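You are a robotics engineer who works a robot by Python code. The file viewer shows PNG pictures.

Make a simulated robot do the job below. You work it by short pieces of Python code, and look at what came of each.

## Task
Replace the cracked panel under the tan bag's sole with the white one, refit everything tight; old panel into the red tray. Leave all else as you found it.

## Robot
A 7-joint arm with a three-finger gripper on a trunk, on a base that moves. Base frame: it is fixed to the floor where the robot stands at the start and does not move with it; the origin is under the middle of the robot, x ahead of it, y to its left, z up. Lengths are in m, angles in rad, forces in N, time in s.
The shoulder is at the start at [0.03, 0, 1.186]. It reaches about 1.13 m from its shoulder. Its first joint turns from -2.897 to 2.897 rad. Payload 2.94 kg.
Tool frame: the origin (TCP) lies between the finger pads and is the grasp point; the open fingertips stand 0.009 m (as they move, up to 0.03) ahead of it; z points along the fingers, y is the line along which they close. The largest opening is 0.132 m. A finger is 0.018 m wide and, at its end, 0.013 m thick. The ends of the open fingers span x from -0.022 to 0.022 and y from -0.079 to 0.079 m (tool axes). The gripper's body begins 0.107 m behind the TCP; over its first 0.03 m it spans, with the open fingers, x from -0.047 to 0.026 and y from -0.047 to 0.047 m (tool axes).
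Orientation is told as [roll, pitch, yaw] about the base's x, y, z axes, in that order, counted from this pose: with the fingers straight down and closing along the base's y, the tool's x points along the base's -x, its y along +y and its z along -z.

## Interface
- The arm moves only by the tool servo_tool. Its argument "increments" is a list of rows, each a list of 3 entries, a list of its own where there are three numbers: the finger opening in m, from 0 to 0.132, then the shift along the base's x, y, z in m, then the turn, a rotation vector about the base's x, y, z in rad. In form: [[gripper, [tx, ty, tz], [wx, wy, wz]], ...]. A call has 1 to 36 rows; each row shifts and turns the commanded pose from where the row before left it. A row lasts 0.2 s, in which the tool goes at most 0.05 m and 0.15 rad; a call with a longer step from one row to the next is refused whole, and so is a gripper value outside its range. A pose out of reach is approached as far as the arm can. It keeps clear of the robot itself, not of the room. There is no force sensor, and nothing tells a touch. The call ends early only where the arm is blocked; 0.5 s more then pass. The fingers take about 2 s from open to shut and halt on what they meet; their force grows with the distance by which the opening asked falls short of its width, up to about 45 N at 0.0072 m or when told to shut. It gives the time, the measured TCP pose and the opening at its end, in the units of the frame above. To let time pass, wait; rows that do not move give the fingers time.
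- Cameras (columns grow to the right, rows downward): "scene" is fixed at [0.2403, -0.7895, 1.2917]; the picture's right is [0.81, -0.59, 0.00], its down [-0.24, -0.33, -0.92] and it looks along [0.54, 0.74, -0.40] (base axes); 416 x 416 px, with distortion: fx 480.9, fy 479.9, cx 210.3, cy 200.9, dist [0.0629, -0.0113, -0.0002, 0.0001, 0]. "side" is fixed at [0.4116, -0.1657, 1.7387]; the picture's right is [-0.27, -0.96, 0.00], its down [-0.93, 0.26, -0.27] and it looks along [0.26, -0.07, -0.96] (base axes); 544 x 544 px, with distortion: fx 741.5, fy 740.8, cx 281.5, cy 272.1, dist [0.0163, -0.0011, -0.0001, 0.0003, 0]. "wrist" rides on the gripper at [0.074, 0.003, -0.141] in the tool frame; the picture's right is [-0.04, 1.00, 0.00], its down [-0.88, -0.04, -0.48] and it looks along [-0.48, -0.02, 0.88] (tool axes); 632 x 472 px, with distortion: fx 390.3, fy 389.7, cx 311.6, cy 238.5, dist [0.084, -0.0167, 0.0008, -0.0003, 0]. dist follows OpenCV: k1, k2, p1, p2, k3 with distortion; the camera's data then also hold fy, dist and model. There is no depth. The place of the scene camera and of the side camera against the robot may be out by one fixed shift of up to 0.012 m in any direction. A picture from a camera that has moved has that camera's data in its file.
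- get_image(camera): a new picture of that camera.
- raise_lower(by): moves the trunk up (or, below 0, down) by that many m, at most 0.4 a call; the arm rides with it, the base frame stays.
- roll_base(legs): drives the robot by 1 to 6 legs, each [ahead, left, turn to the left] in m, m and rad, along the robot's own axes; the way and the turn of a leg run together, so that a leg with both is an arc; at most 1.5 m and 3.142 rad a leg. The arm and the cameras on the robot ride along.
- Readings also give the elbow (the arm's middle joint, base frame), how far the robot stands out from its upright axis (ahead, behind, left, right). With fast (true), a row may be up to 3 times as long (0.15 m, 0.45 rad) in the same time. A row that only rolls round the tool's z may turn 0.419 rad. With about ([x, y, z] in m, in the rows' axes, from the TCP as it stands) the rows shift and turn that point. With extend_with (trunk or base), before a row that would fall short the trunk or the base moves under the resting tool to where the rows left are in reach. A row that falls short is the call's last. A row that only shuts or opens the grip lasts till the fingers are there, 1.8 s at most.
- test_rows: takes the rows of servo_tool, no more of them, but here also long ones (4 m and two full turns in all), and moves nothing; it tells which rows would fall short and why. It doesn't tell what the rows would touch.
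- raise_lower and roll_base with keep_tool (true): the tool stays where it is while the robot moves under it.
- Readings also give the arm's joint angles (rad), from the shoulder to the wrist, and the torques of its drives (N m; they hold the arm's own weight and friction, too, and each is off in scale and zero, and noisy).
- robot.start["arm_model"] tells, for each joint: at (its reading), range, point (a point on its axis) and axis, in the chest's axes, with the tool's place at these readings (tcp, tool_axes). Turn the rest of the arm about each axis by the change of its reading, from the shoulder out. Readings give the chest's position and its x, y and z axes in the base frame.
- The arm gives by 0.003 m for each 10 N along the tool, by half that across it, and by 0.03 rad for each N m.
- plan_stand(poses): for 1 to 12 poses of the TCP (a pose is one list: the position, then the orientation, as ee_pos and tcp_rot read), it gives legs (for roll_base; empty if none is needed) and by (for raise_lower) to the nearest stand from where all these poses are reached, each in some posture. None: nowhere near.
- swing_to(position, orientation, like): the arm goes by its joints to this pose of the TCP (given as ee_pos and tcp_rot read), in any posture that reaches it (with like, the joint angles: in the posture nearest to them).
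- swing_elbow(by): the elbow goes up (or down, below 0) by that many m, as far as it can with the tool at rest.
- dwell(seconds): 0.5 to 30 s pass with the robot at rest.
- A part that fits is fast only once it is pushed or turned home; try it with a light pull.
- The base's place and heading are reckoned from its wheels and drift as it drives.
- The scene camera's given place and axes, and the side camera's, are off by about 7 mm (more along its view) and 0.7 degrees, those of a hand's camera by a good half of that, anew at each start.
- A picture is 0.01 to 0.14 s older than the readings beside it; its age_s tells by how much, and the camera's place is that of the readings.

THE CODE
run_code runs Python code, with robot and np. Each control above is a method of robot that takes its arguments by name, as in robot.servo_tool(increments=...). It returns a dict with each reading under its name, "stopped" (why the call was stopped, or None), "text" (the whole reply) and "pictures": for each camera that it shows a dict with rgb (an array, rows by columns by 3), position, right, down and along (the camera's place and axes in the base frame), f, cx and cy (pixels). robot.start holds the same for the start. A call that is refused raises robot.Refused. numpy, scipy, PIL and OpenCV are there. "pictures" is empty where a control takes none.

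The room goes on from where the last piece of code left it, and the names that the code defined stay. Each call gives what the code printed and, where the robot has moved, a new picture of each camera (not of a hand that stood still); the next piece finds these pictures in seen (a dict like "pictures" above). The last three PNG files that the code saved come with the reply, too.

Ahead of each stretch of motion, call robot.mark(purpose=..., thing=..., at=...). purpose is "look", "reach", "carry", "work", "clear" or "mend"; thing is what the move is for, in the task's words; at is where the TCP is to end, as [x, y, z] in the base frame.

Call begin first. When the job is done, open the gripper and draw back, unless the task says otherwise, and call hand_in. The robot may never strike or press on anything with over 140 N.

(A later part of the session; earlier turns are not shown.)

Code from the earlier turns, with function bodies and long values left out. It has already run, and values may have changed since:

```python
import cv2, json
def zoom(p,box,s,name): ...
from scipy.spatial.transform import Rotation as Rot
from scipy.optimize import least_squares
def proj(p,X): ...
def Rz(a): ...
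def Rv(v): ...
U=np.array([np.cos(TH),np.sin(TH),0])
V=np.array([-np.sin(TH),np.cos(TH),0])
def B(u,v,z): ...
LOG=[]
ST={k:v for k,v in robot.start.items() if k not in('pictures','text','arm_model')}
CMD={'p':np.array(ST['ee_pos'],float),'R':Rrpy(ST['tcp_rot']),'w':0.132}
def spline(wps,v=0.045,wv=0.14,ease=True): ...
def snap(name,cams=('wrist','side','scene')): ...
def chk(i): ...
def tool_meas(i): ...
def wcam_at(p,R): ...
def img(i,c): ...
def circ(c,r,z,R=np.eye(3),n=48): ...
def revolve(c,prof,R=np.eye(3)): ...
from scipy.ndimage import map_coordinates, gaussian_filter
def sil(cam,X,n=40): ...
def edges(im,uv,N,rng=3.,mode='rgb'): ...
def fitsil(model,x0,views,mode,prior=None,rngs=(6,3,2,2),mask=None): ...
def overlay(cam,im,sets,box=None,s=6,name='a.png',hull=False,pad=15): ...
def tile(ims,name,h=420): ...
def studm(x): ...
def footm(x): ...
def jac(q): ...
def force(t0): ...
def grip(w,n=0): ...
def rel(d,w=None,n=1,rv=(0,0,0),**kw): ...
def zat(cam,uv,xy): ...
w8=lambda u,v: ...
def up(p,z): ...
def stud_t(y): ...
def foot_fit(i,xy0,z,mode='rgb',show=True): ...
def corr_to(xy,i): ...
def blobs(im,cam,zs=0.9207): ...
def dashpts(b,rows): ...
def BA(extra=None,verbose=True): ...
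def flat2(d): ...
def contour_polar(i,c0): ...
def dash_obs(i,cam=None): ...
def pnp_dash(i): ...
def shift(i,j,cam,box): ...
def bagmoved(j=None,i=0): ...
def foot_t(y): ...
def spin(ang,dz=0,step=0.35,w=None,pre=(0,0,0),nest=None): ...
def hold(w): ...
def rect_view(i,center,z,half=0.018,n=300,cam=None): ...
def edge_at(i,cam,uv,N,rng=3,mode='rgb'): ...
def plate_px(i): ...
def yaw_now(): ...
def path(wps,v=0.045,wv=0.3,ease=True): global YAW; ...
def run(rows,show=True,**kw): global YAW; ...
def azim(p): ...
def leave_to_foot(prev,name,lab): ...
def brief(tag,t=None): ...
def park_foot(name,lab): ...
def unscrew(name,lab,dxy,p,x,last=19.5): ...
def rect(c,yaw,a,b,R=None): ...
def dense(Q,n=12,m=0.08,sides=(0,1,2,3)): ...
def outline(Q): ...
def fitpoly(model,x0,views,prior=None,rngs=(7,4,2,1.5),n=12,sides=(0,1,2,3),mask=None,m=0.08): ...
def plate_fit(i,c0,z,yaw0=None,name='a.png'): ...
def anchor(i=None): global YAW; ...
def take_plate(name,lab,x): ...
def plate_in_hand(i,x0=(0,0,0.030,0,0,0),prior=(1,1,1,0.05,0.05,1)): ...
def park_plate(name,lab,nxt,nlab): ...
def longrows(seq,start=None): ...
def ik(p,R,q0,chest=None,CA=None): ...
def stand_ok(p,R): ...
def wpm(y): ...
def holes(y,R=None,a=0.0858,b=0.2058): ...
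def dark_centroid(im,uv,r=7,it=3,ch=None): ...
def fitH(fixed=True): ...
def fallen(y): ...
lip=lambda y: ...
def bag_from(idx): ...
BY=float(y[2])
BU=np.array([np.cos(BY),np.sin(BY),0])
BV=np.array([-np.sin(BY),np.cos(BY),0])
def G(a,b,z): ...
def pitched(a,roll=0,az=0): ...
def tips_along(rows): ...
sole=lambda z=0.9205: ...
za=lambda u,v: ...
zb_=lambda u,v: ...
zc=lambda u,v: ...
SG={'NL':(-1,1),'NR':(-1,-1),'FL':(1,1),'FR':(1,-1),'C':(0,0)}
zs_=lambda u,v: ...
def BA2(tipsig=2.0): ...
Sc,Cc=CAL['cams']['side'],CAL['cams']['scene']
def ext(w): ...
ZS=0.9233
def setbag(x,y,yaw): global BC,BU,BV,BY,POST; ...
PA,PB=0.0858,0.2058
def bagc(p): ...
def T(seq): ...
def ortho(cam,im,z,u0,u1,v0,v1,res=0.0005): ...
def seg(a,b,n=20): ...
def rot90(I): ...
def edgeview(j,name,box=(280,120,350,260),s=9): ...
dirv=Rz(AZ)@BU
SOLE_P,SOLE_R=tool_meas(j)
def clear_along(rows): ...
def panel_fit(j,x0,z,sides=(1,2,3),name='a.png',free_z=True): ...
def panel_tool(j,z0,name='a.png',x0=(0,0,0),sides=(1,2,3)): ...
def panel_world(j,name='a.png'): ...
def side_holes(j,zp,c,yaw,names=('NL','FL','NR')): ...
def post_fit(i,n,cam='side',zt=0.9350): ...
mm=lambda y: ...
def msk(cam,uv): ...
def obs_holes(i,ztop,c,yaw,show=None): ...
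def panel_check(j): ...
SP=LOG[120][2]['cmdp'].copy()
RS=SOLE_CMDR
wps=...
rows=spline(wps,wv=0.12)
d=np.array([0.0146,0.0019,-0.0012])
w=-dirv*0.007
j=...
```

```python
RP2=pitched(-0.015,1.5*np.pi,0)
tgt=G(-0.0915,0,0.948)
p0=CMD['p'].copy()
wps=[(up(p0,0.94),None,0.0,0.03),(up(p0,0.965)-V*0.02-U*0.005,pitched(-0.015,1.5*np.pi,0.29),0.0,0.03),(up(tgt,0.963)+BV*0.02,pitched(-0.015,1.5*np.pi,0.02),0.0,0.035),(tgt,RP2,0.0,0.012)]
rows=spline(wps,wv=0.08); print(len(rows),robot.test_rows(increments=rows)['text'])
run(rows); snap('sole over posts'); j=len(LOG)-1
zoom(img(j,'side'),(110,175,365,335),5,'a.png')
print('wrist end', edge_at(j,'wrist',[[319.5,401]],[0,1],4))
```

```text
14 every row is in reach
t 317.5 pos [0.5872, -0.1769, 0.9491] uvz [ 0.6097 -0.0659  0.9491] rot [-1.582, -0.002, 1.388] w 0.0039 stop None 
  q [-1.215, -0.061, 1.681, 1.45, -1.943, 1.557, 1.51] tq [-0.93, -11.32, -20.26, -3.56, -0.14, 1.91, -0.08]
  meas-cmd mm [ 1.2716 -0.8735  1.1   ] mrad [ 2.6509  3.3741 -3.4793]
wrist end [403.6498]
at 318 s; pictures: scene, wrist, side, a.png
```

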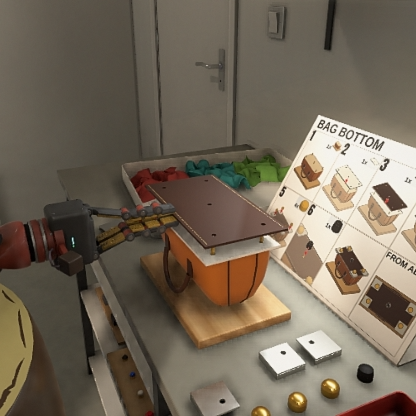

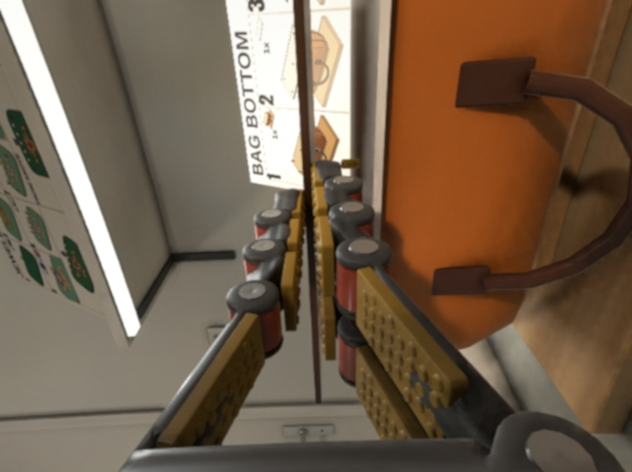

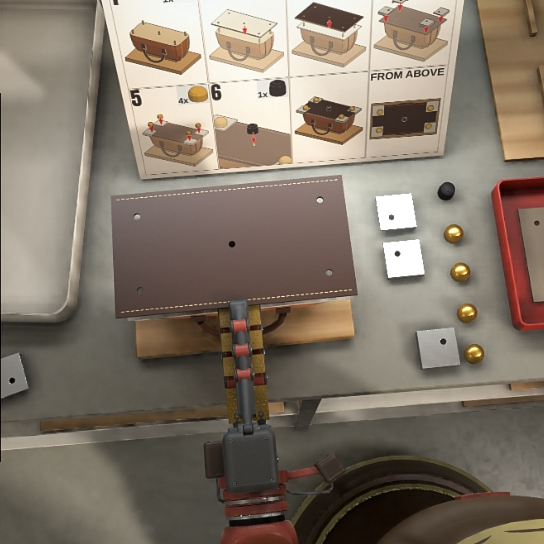

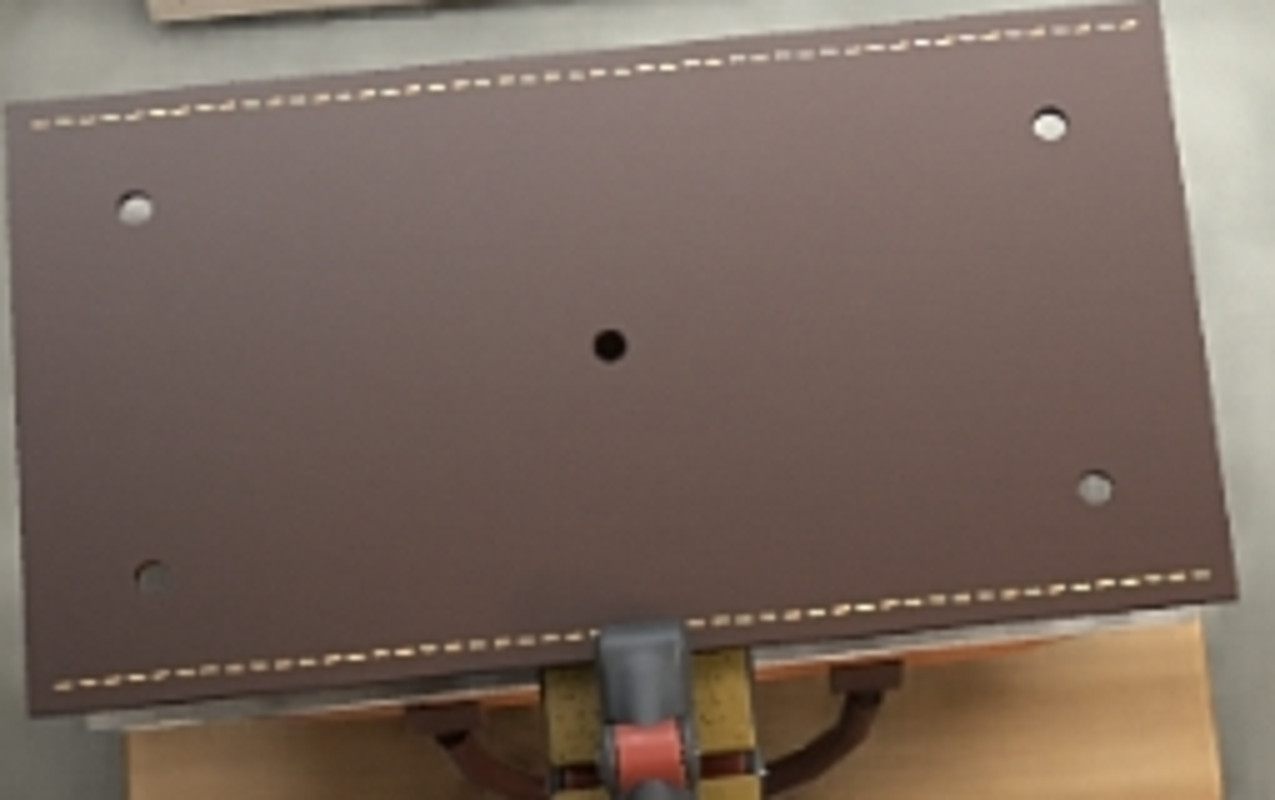

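```python
def hp(im,s=2.5):
    a=np.log(cv2.cvtColor(im,cv2.COLOR_RGB2GRAY).astype(float)+10); a=gaussian_filter(a,0.6); return a-gaussian_filter(a,s)
SW,SL=0.142,0.262
def solem(y): 
    return rect(G(y[0],y[1],ZS+y[2]),0,SW,SL,R=Rz(BY)@Rv([y[4],y[5],0])@Rz(y[3]))
def sole_pts(y,P): return G(y[0],y[1],ZS+y[2])+P@(Rz(BY)@Rv([y[4],y[5],0])@Rz(y[3])).T
def sole_pose(j,z0,ref=113,name='a.png',y0=None):
    # stitch rows in the side camera, edges and holes in the scene camera
    bb=np.arange(-0.129,0.129,0.0007);P=[]
    for a0 in(-0.0652,0.0652):
        for da in np.arange(-0.002,0.0021,0.0007): P.append(np.c_[np.full(len(bb),a0+da),bb,0*bb])
    P=np.vstack(P);P=P[~((P[:,0]<0)&(np.abs(P[:,1])<0.02))]
    A=hp(img(ref,'side'));Bm=hp(img(j,'side'))
    smp=lambda I,uv:map_coordinates(I,[uv[:,1],uv[:,0]],order=3,mode='nearest',prefilter=True)
    a=smp(A,proj(Sc,sole_pts(np.zeros(6),P)))
    def mskS(cam,uv): return np.ones(len(uv),bool)
    def efit(i,y0):
        def msk(cam,uv):
            if cam is Sc: return ~((uv[:,1]>280)&(uv[:,0]>215)&(uv[:,0]<270))
            return (uv[:,0]>183)|(uv[:,1]<185)
        return fitpoly(solem,y0,[(Sc,img(i,'side')),(Cc,img(i,'scene'))],prior=[1,1,0.01,1,0.05,0.05],n=30,mask=msk,rngs=(3,2,1.5))[0]
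    y=efit(j,[0,0,z0-ZS,0,0,0] if y0 is None else y0)
    overlay(Cc,img(j,'scene'),[outline(solem(y))]+[sole_pts(y,np.array([[su*PA/2,sv*PB/2,0]])) for su,sv in SG.values()],s=8,name=name)
    return y,efit(ref,np.zeros(6))
y,yr=sole_pose(j,0.951); print(y*1000,yr*1000)
tile([img(113,'scene')[165:275,140:290],img(j,'scene')[165:275,140:290]],'b.png',660)
zoom(img(113,'side'),(110,175,365,335),5,'c.png')
```

```text
[ 2.997   1.0831 26.2937  0.5539 17.8046  6.9305] [-0.3629  0.1057  0.271  -0.8401  0.2901 -4.2839]
at 318 s; pictures: a.png, b.png, c.png
```

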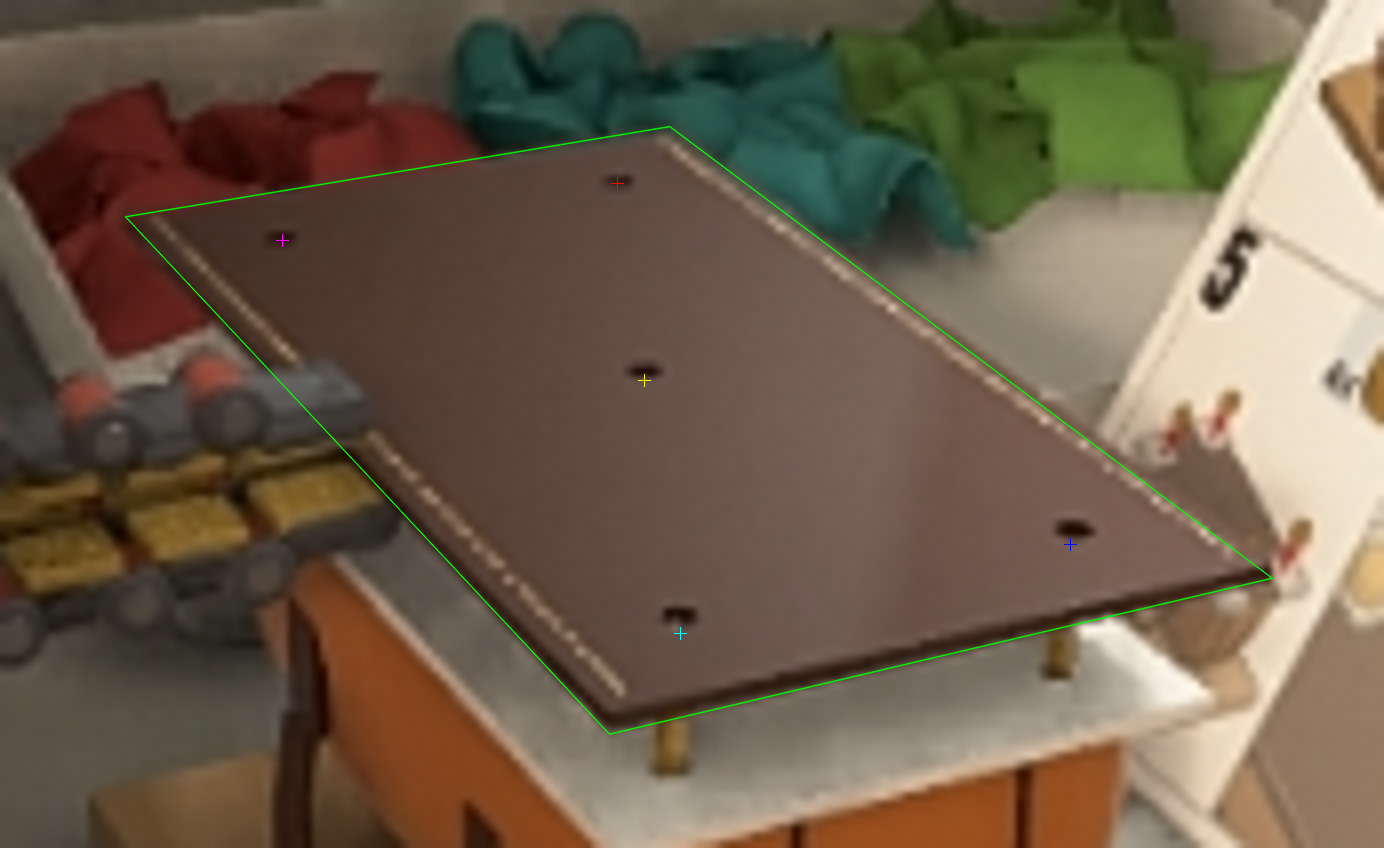

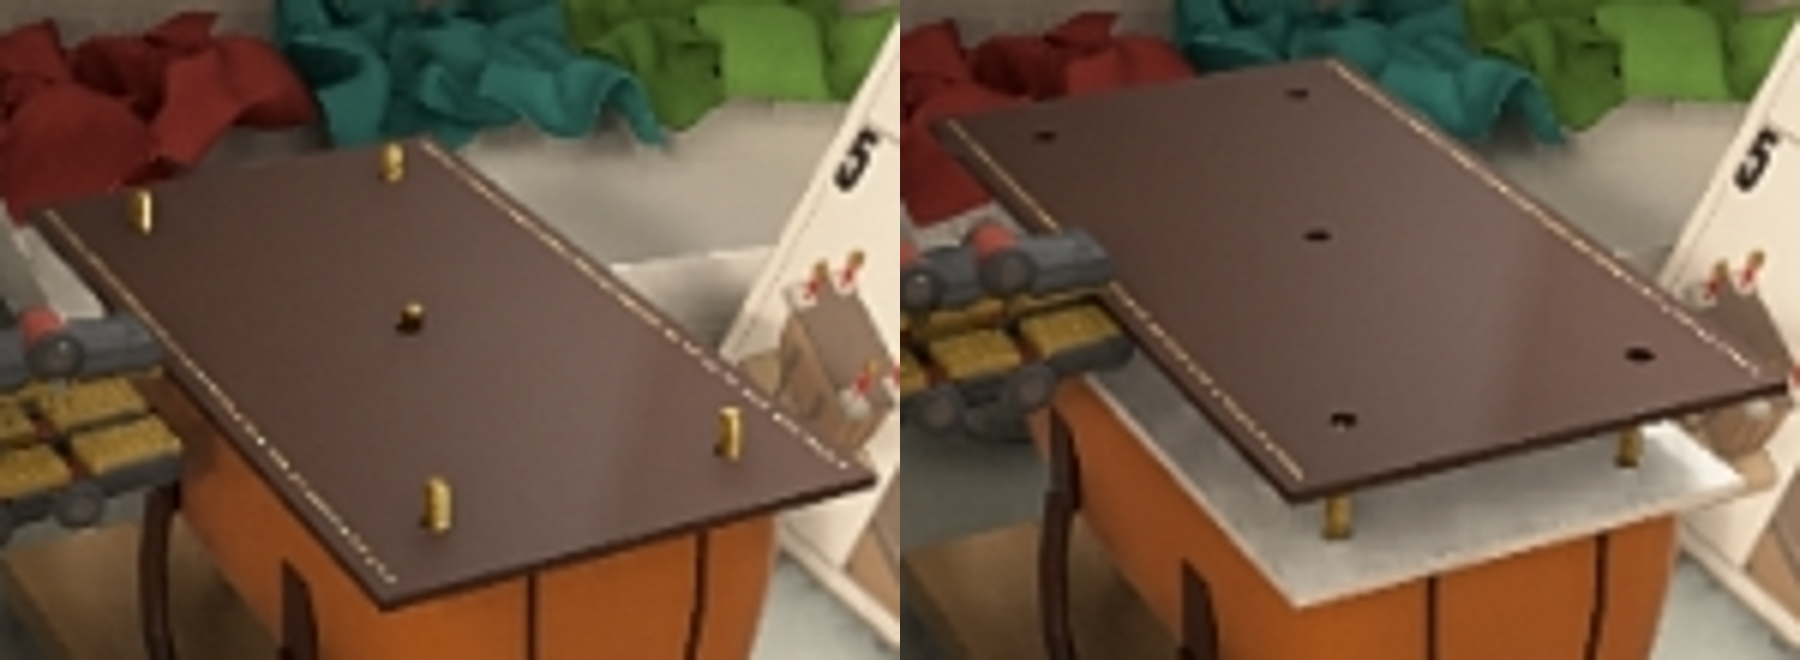

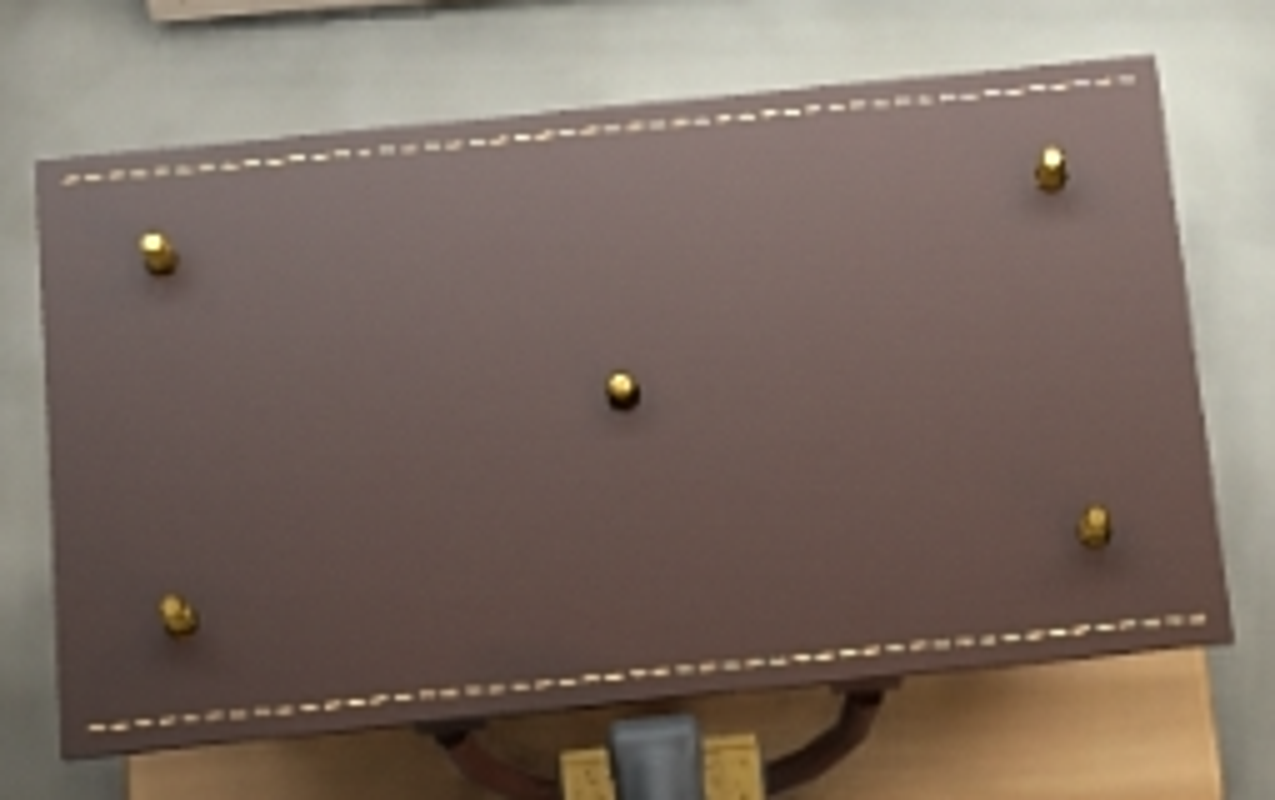

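```python
def sole_holes(j,y0,name='a.png'):
    HP=np.array([[su*PA/2,sv*PB/2,0] for su,sv in SG.values()]); y=np.array(y0,float)
    # side outline (differential to the seated picture)
    def edgeobs(i,y,rng):
        X,D=dense(solem(y),30,0.05,(0,1,2,3));uv=proj(Sc,X);d=proj(Sc,X+D*0.001)-uv;d/=np.linalg.norm(d,axis=1)[:,None];N=np.c_[d[:,1],-d[:,0]]
        o,w=edges(img(i,'side'),uv,N,rng,'rgb');ok=(w>2)&~((uv[:,1]>280)&(uv[:,0]>215)&(uv[:,0]<270));return uv,N,o,ok
    for it in range(3):
        sc=np.array([dark_centroid(img(j,'scene'),u,r=4)[0] for u in proj(Cc,sole_pts(y,HP))])
        sd=[]
        for X in sole_pts(y,HP):
            m=lambda q:circ([X[0]+q[0],X[1]+q[1],0],q[2],X[2])
            q,e=fitsil(m,[0,0,0.0037],[(Sc,img(j,'side'))],'rgb',prior=[1,1,0.0001],rngs=(2.5,1.5) if it==0 else (1.5,))
            sd.append(proj(Sc,(X+[q[0],q[1],0])[None])[0])
        sd=np.array(sd)
        A=hp(img(113,'side'));Bm=hp(img(j,'side'))
        f=lambda y:np.r_[(proj(Cc,sole_pts(y,HP))-sc).ravel(),(proj(Sc,sole_pts(y,HP))-sd).ravel()]
        s=least_squares(f,y,loss='soft_l1',f_scale=0.3,x_scale=0.001);y=s.x
    print('res',s.fun.round(1))
    # stitches
    bb=np.arange(-0.127,0.127,0.0008);P=np.vstack([np.c_[np.full(len(bb),a0+da),bb,0*bb] for a0 in(-0.0652,0.0652) for da in np.arange(-0.002,0.0021,0.0008)]);P=P[~((P[:,0]<0)&(np.abs(P[:,1])<0.02))]
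    smp=lambda I,uv:map_coordinates(I,[uv[:,1],uv[:,0]],order=1,mode='nearest')
    a=smp(A,proj(Sc,sole_pts(np.zeros(6),P)))
    g=lambda q:smp(Bm,proj(Sc,sole_pts([q[0],q[1],y[2],q[2],y[4],y[5]],P)))*q[3]-a
    s2=least_squares(g,[y[0],y[1],y[3],1],x_scale=[1e-3,1e-3,1e-2,1],diff_step=None)
    print('holes a,b,dz,yaw,roll,pitch',(y*1000).round(2),' stitches vs seated a,b,yaw',(s2.x[:3]*1000).round(2))
    overlay(Sc,img(j,'side'),[outline(solem(y))]+[circ(X,0.0037,0) for X in sole_pts(y,HP)],s=5,name=name)
    return y
y=sole_holes(j,[0.002,0.0005,0.028,0,0,0])
```

```text
res [ 0.1 -0.1 -0.4 -0.  -0.1  0.1 -0.5  0.2 -0.2  0.2 -0.   0.2  0.  -0.4 -0.1 -0.5  0.2 -0.5  0.1  0.1]
holes a,b,dz,yaw,roll,pitch [ 2.82  1.2  28.2  -2.29  2.65 12.15]  stitches vs seated a,b,yaw [ 3.    1.13 -1.67]
at 318 s; pictures: a.png
```

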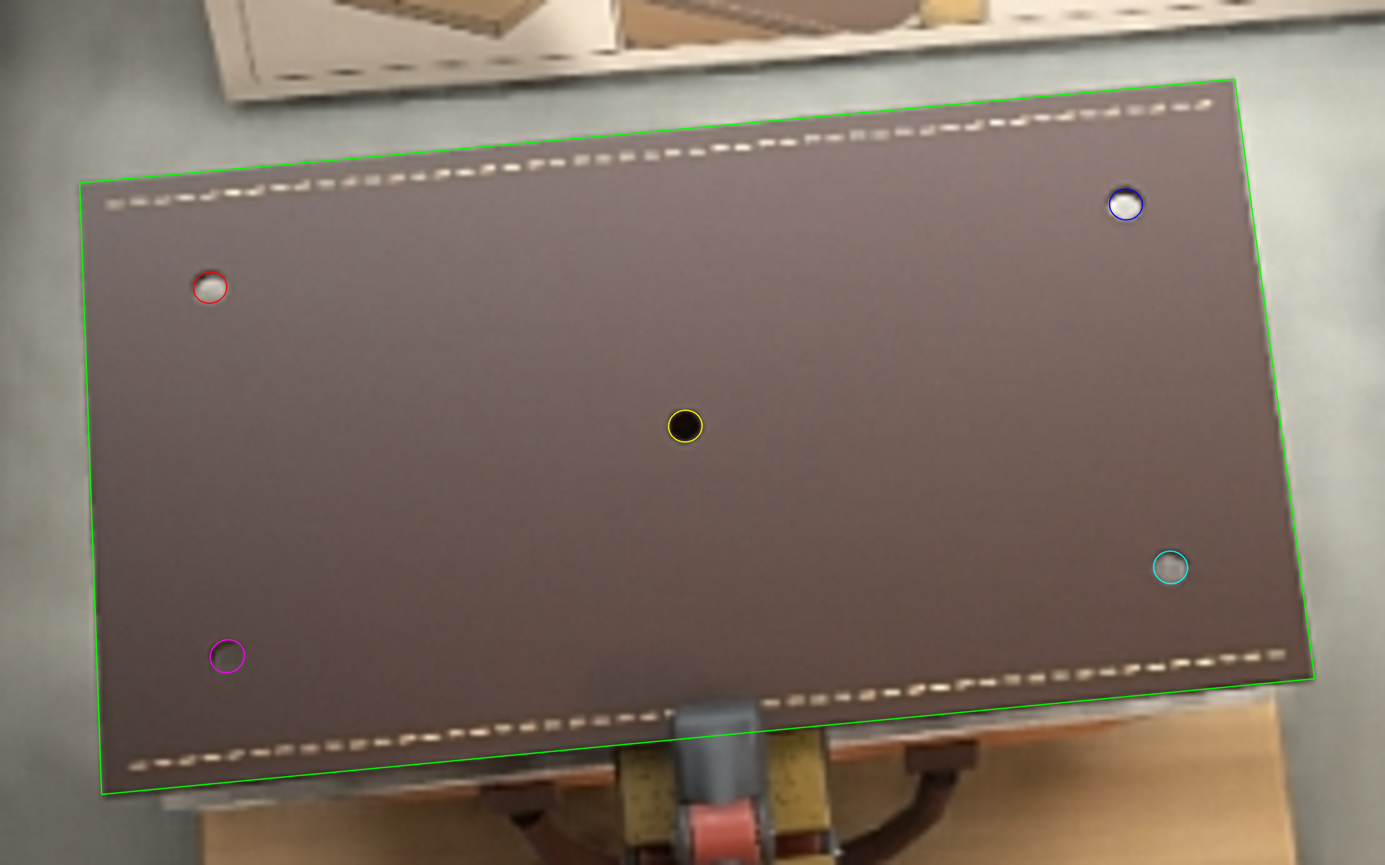

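```python
def sole_move(y,dz,target=(0.0006,0.0003),n=3,tilt=0.7):
    c=G(y[0],y[1],ZS+y[2]); w=np.array([0,0,-y[3]])-tilt*(BU*y[4]+BV*y[5])
    d=BU*(target[0]-y[0])+BV*(target[1]-y[1])+[0,0,dz]
    t=d+np.cross(w,CMD['p']-c)
    return [[0.0,(t/n).tolist(),(w/n).tolist()] for k in range(n)]
y[0]=0.0029
run(sole_move(y,-0.0095)+hold(0.0)); snap('sole low'); j=len(LOG)-1
y=sole_holes(j,[0.0006,0.0003,0.019,0,0,0.004])
```

```text
t 318.5 pos [0.5835, -0.1765, 0.9401] uvz [ 0.606  -0.0662  0.9401] rot [-1.591, -0.003, 1.397] w 0.0039 stop None 
  q [-1.218, 0.007, 1.677, 1.419, -1.946, 1.58, 1.543] tq [0.29, -12.35, -19.82, -3.05, 0.09, 1.95, -0.08]
  meas-cmd mm [0.0022 0.2232 2.4009] mrad [5.3652 2.4025 3.234 ]
res [ 0.2 -0.1  0.   0.1 -0.1 -0.  -0.4 -0.2 -0.   0.1  0.2 -0.1 -0.1 -0.1  0.   0.1 -0.   0.1 -0.  -0.1]
holes a,b,dz,yaw,roll,pitch [ 1.03  1.09 19.87  6.75  2.73  1.61]  stitches vs seated a,b,yaw [1.03 0.91 5.03]
at 318 s; pictures: scene, wrist, side, a.png
```

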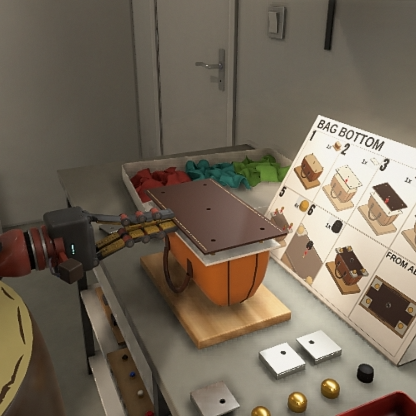

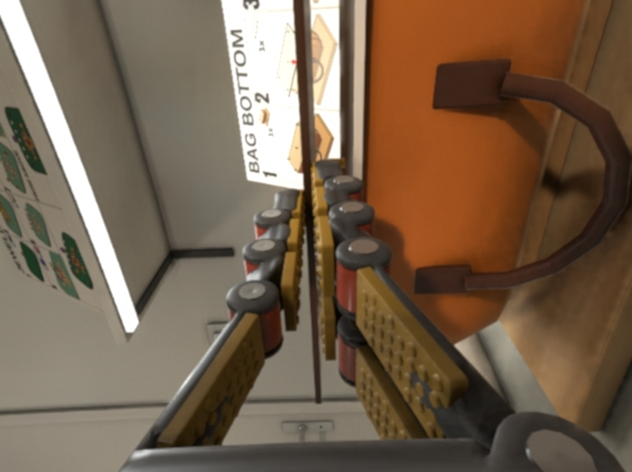

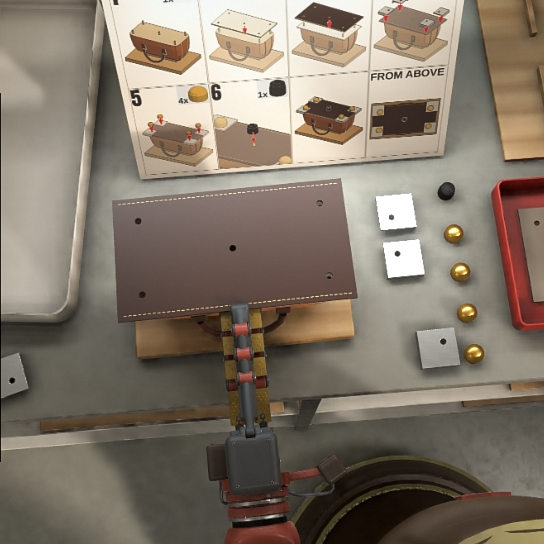

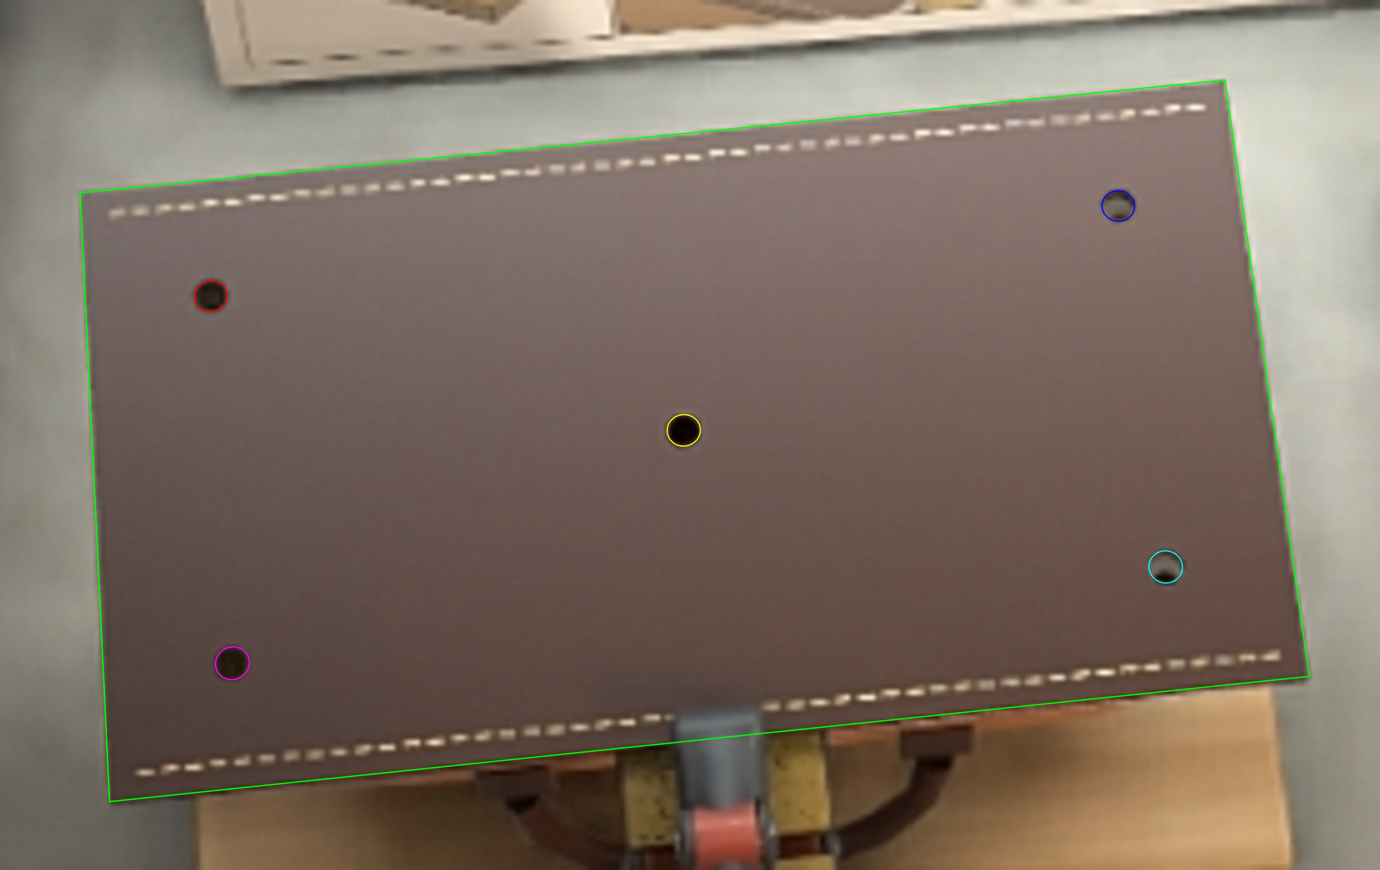

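```python
yy=y.copy(); yy[3]=0.004; yy[1]=0.001
run(sole_move(yy,-0.0025,n=2,tilt=0.5)+hold(0.0)); snap('sole low 2'); j=len(LOG)-1
y=sole_holes(j,[0.0006,0.0003,0.017,0,0,0.002])
```

```text
t 319.1 pos [0.5834, -0.1775, 0.9364] uvz [ 0.6061 -0.0672  0.9364] rot [-1.595, 0.003, 1.386] w 0.0039 stop None 
  q [-1.225, 0.026, 1.681, 1.4, -1.93, 1.585, 1.538] tq [-0.09, -12.06, -19.33, -3.04, -0.18, 2.0, 0.02]
  meas-cmd mm [ 0.3906 -0.5317  1.2742] mrad [ 0.2451  0.0612 -3.7662]
res [ 0.1  0.1  0.  -0.  -0.2 -0.2 -0.3  0.1  0.1 -0.2  0.  -0.2 -0.1  0.1  0.4  0.3 -0.  -0.1 -0.1 -0.1]
holes a,b,dz,yaw,roll,pitch [-0.21  0.47 16.14 -2.72 -2.64  1.06]  stitches vs seated a,b,yaw [-0.32  0.23 -4.27]
at 319 s; pictures: scene, wrist, side, a.png
```

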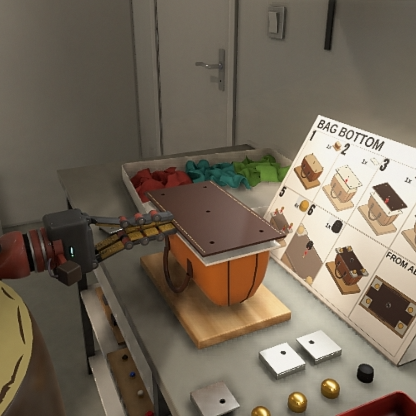

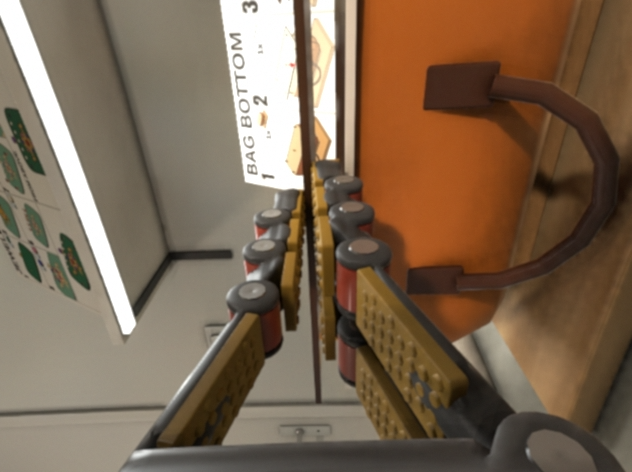

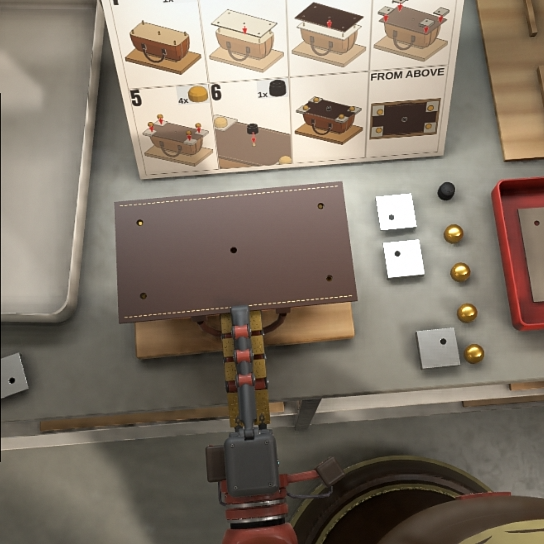

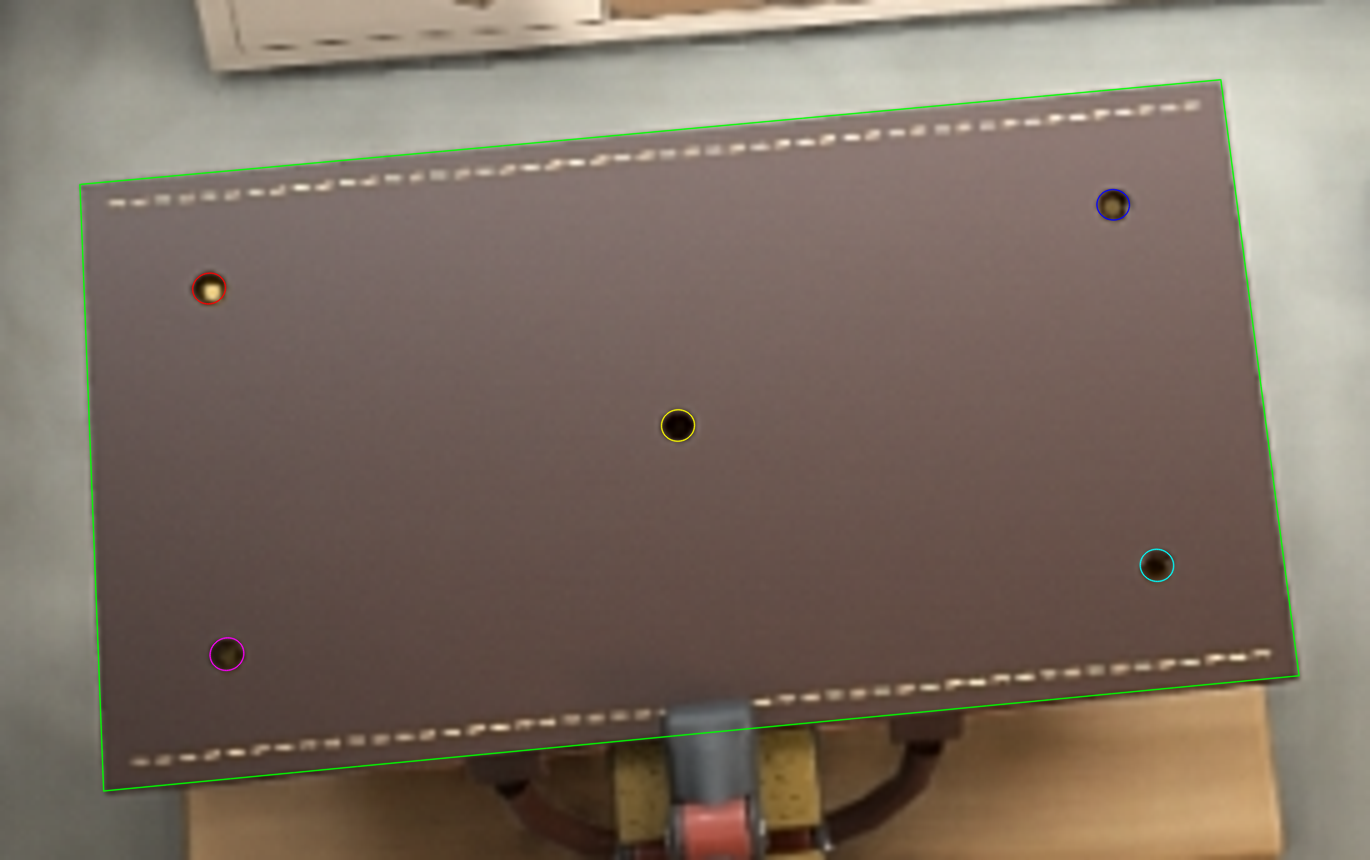

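```python
t0=ST['joint torques']
run([[0.0,(0.0008*BU+[0,0,-0.0005]).tolist(),[0,0,0.0008]]]+[[0.0,[0,0,-0.0015],[0,0,0]]]*3,show=False); brief('down',t0); snap('sole threaded'); j=len(LOG)-1
y=sole_holes(j,[0.0006,0.0003,0.011,0,0,0.002])
zoom(img(j,'scene'),(140,165,290,275),7,'b.png')
```

```text
down z 0.9299 w 0.0039 q7 1.6 tq7 -0.06 err [ 1.6  1.5 -0.2] yawerr -1.6 F [-4.4 -1.9  1.3] None
res [-0.  -0.1  0.3  0.1 -0.2  0.5 -0.6 -0.1  0.3 -0.  -0.1 -0.1  0.1  0.3 -0.2  0.  -0.  -0.   0.2 -0.2]
holes a,b,dz,yaw,roll,pitch [ 1.72 -0.02 11.13 -3.61 -2.72  6.84]  stitches vs seated a,b,yaw [ 1.13  0.29 -3.04]
at 321 s; pictures: scene, wrist, side, a.png, b.png
```

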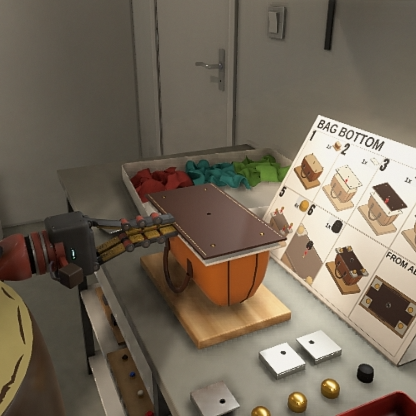

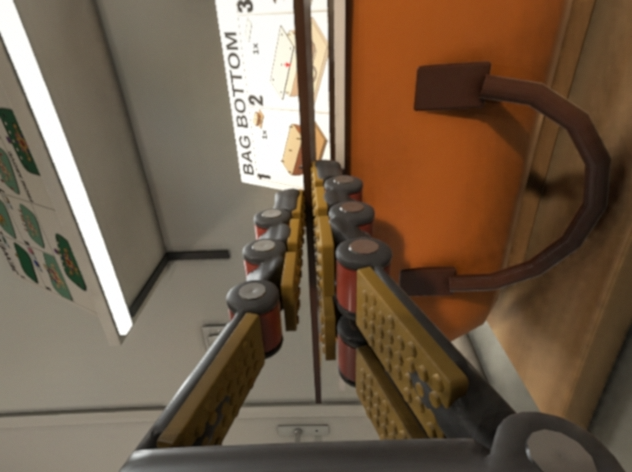

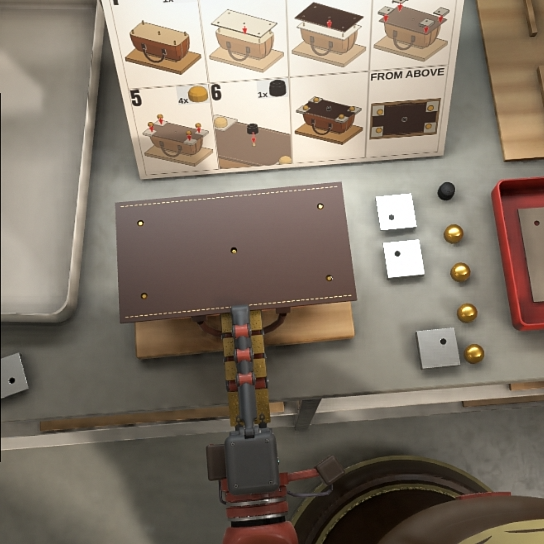

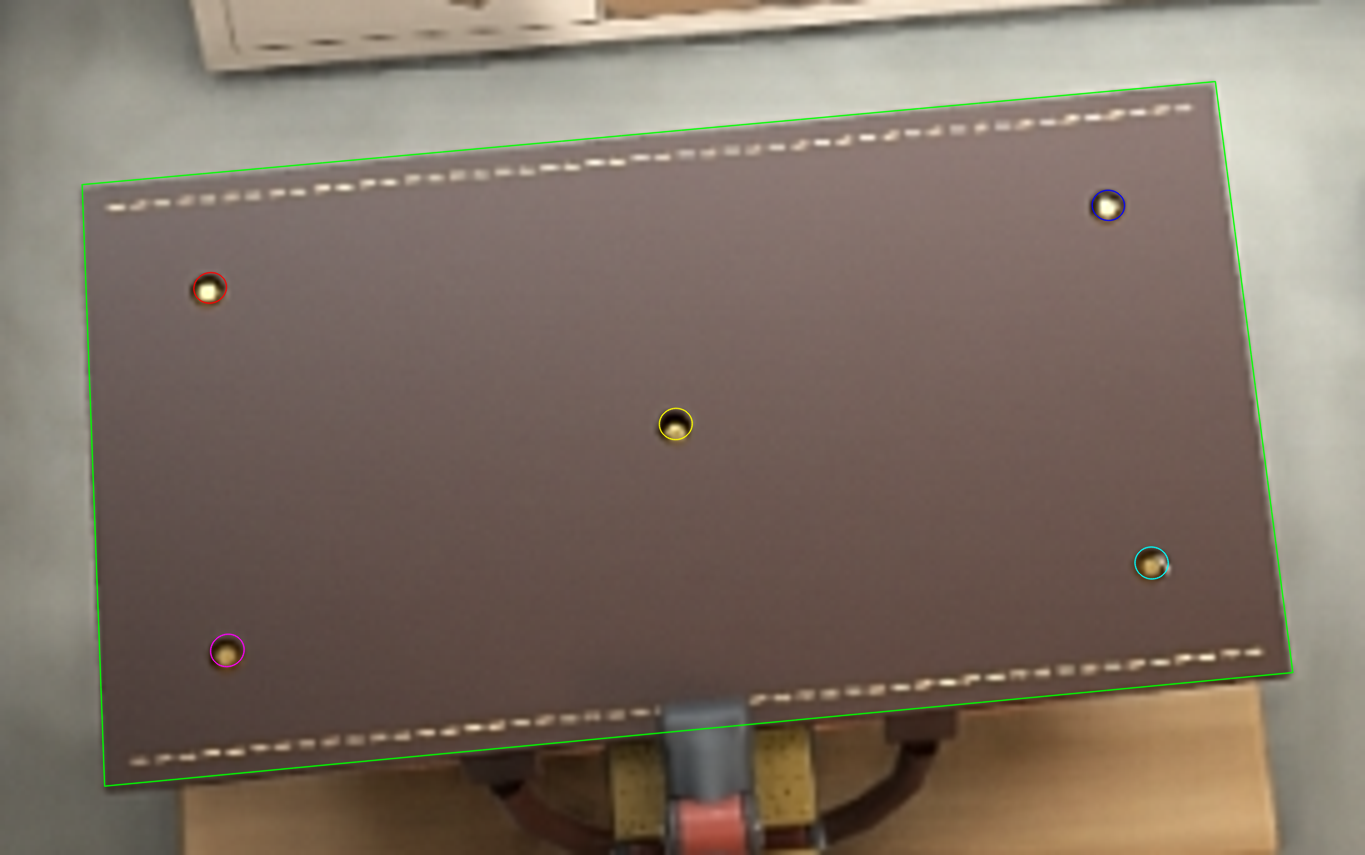

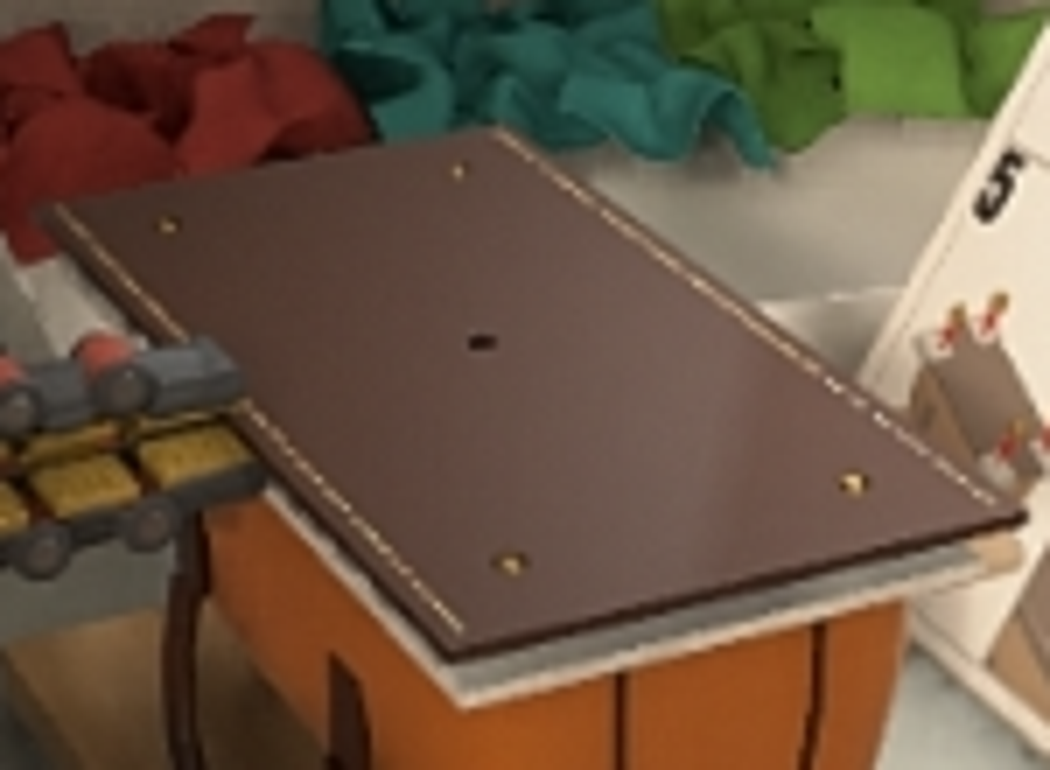

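```python
robot.mark(purpose="work",thing="sole",at=up(CMD['p'],0.9205).tolist())
t0=ST['joint torques']
run([[0.0,(-0.0007*BU+[0,0,-0.001]).tolist(),[0,0,0]]]+[[0.0,[0,0,-0.0021],(BV*0.002).tolist()]]*4,show=False); brief('down',t0); snap('sole seated'); j=len(LOG)-1
y=sole_holes(j,[0.0006,0.0003,0.001,0,0,0.002])
tile([img(113,'scene')[165:275,140:290],img(j,'scene')[165:275,140:290]],'b.png',660)
tile([img(115,'wrist')[0:420,230:400],img(j,'wrist')[0:420,230:400]],'c.png',1050)
```

```text
down z 0.9224 w 0.0039 q7 1.644 tq7 -0.06 err [1.3 0.3 1.7] yawerr -2.6 F [ 0.6 -0.8  0.4] None
res [ 1.5 -0.7  0.7 -0.   0.   0.3  0.5 -0.1 -0.2 -0.   0.1  0.7 -0.   0.4  0.1 -0.6 -0.3  0.  -0.1  0.4]
holes a,b,dz,yaw,roll,pitch [-0.25  0.49  1.97 -0.28  6.78  7.03]  stitches vs seated a,b,yaw [-0.1   0.19 -0.25]
at 323 s; pictures: scene, wrist, side, a.png, b.png, c.png
```

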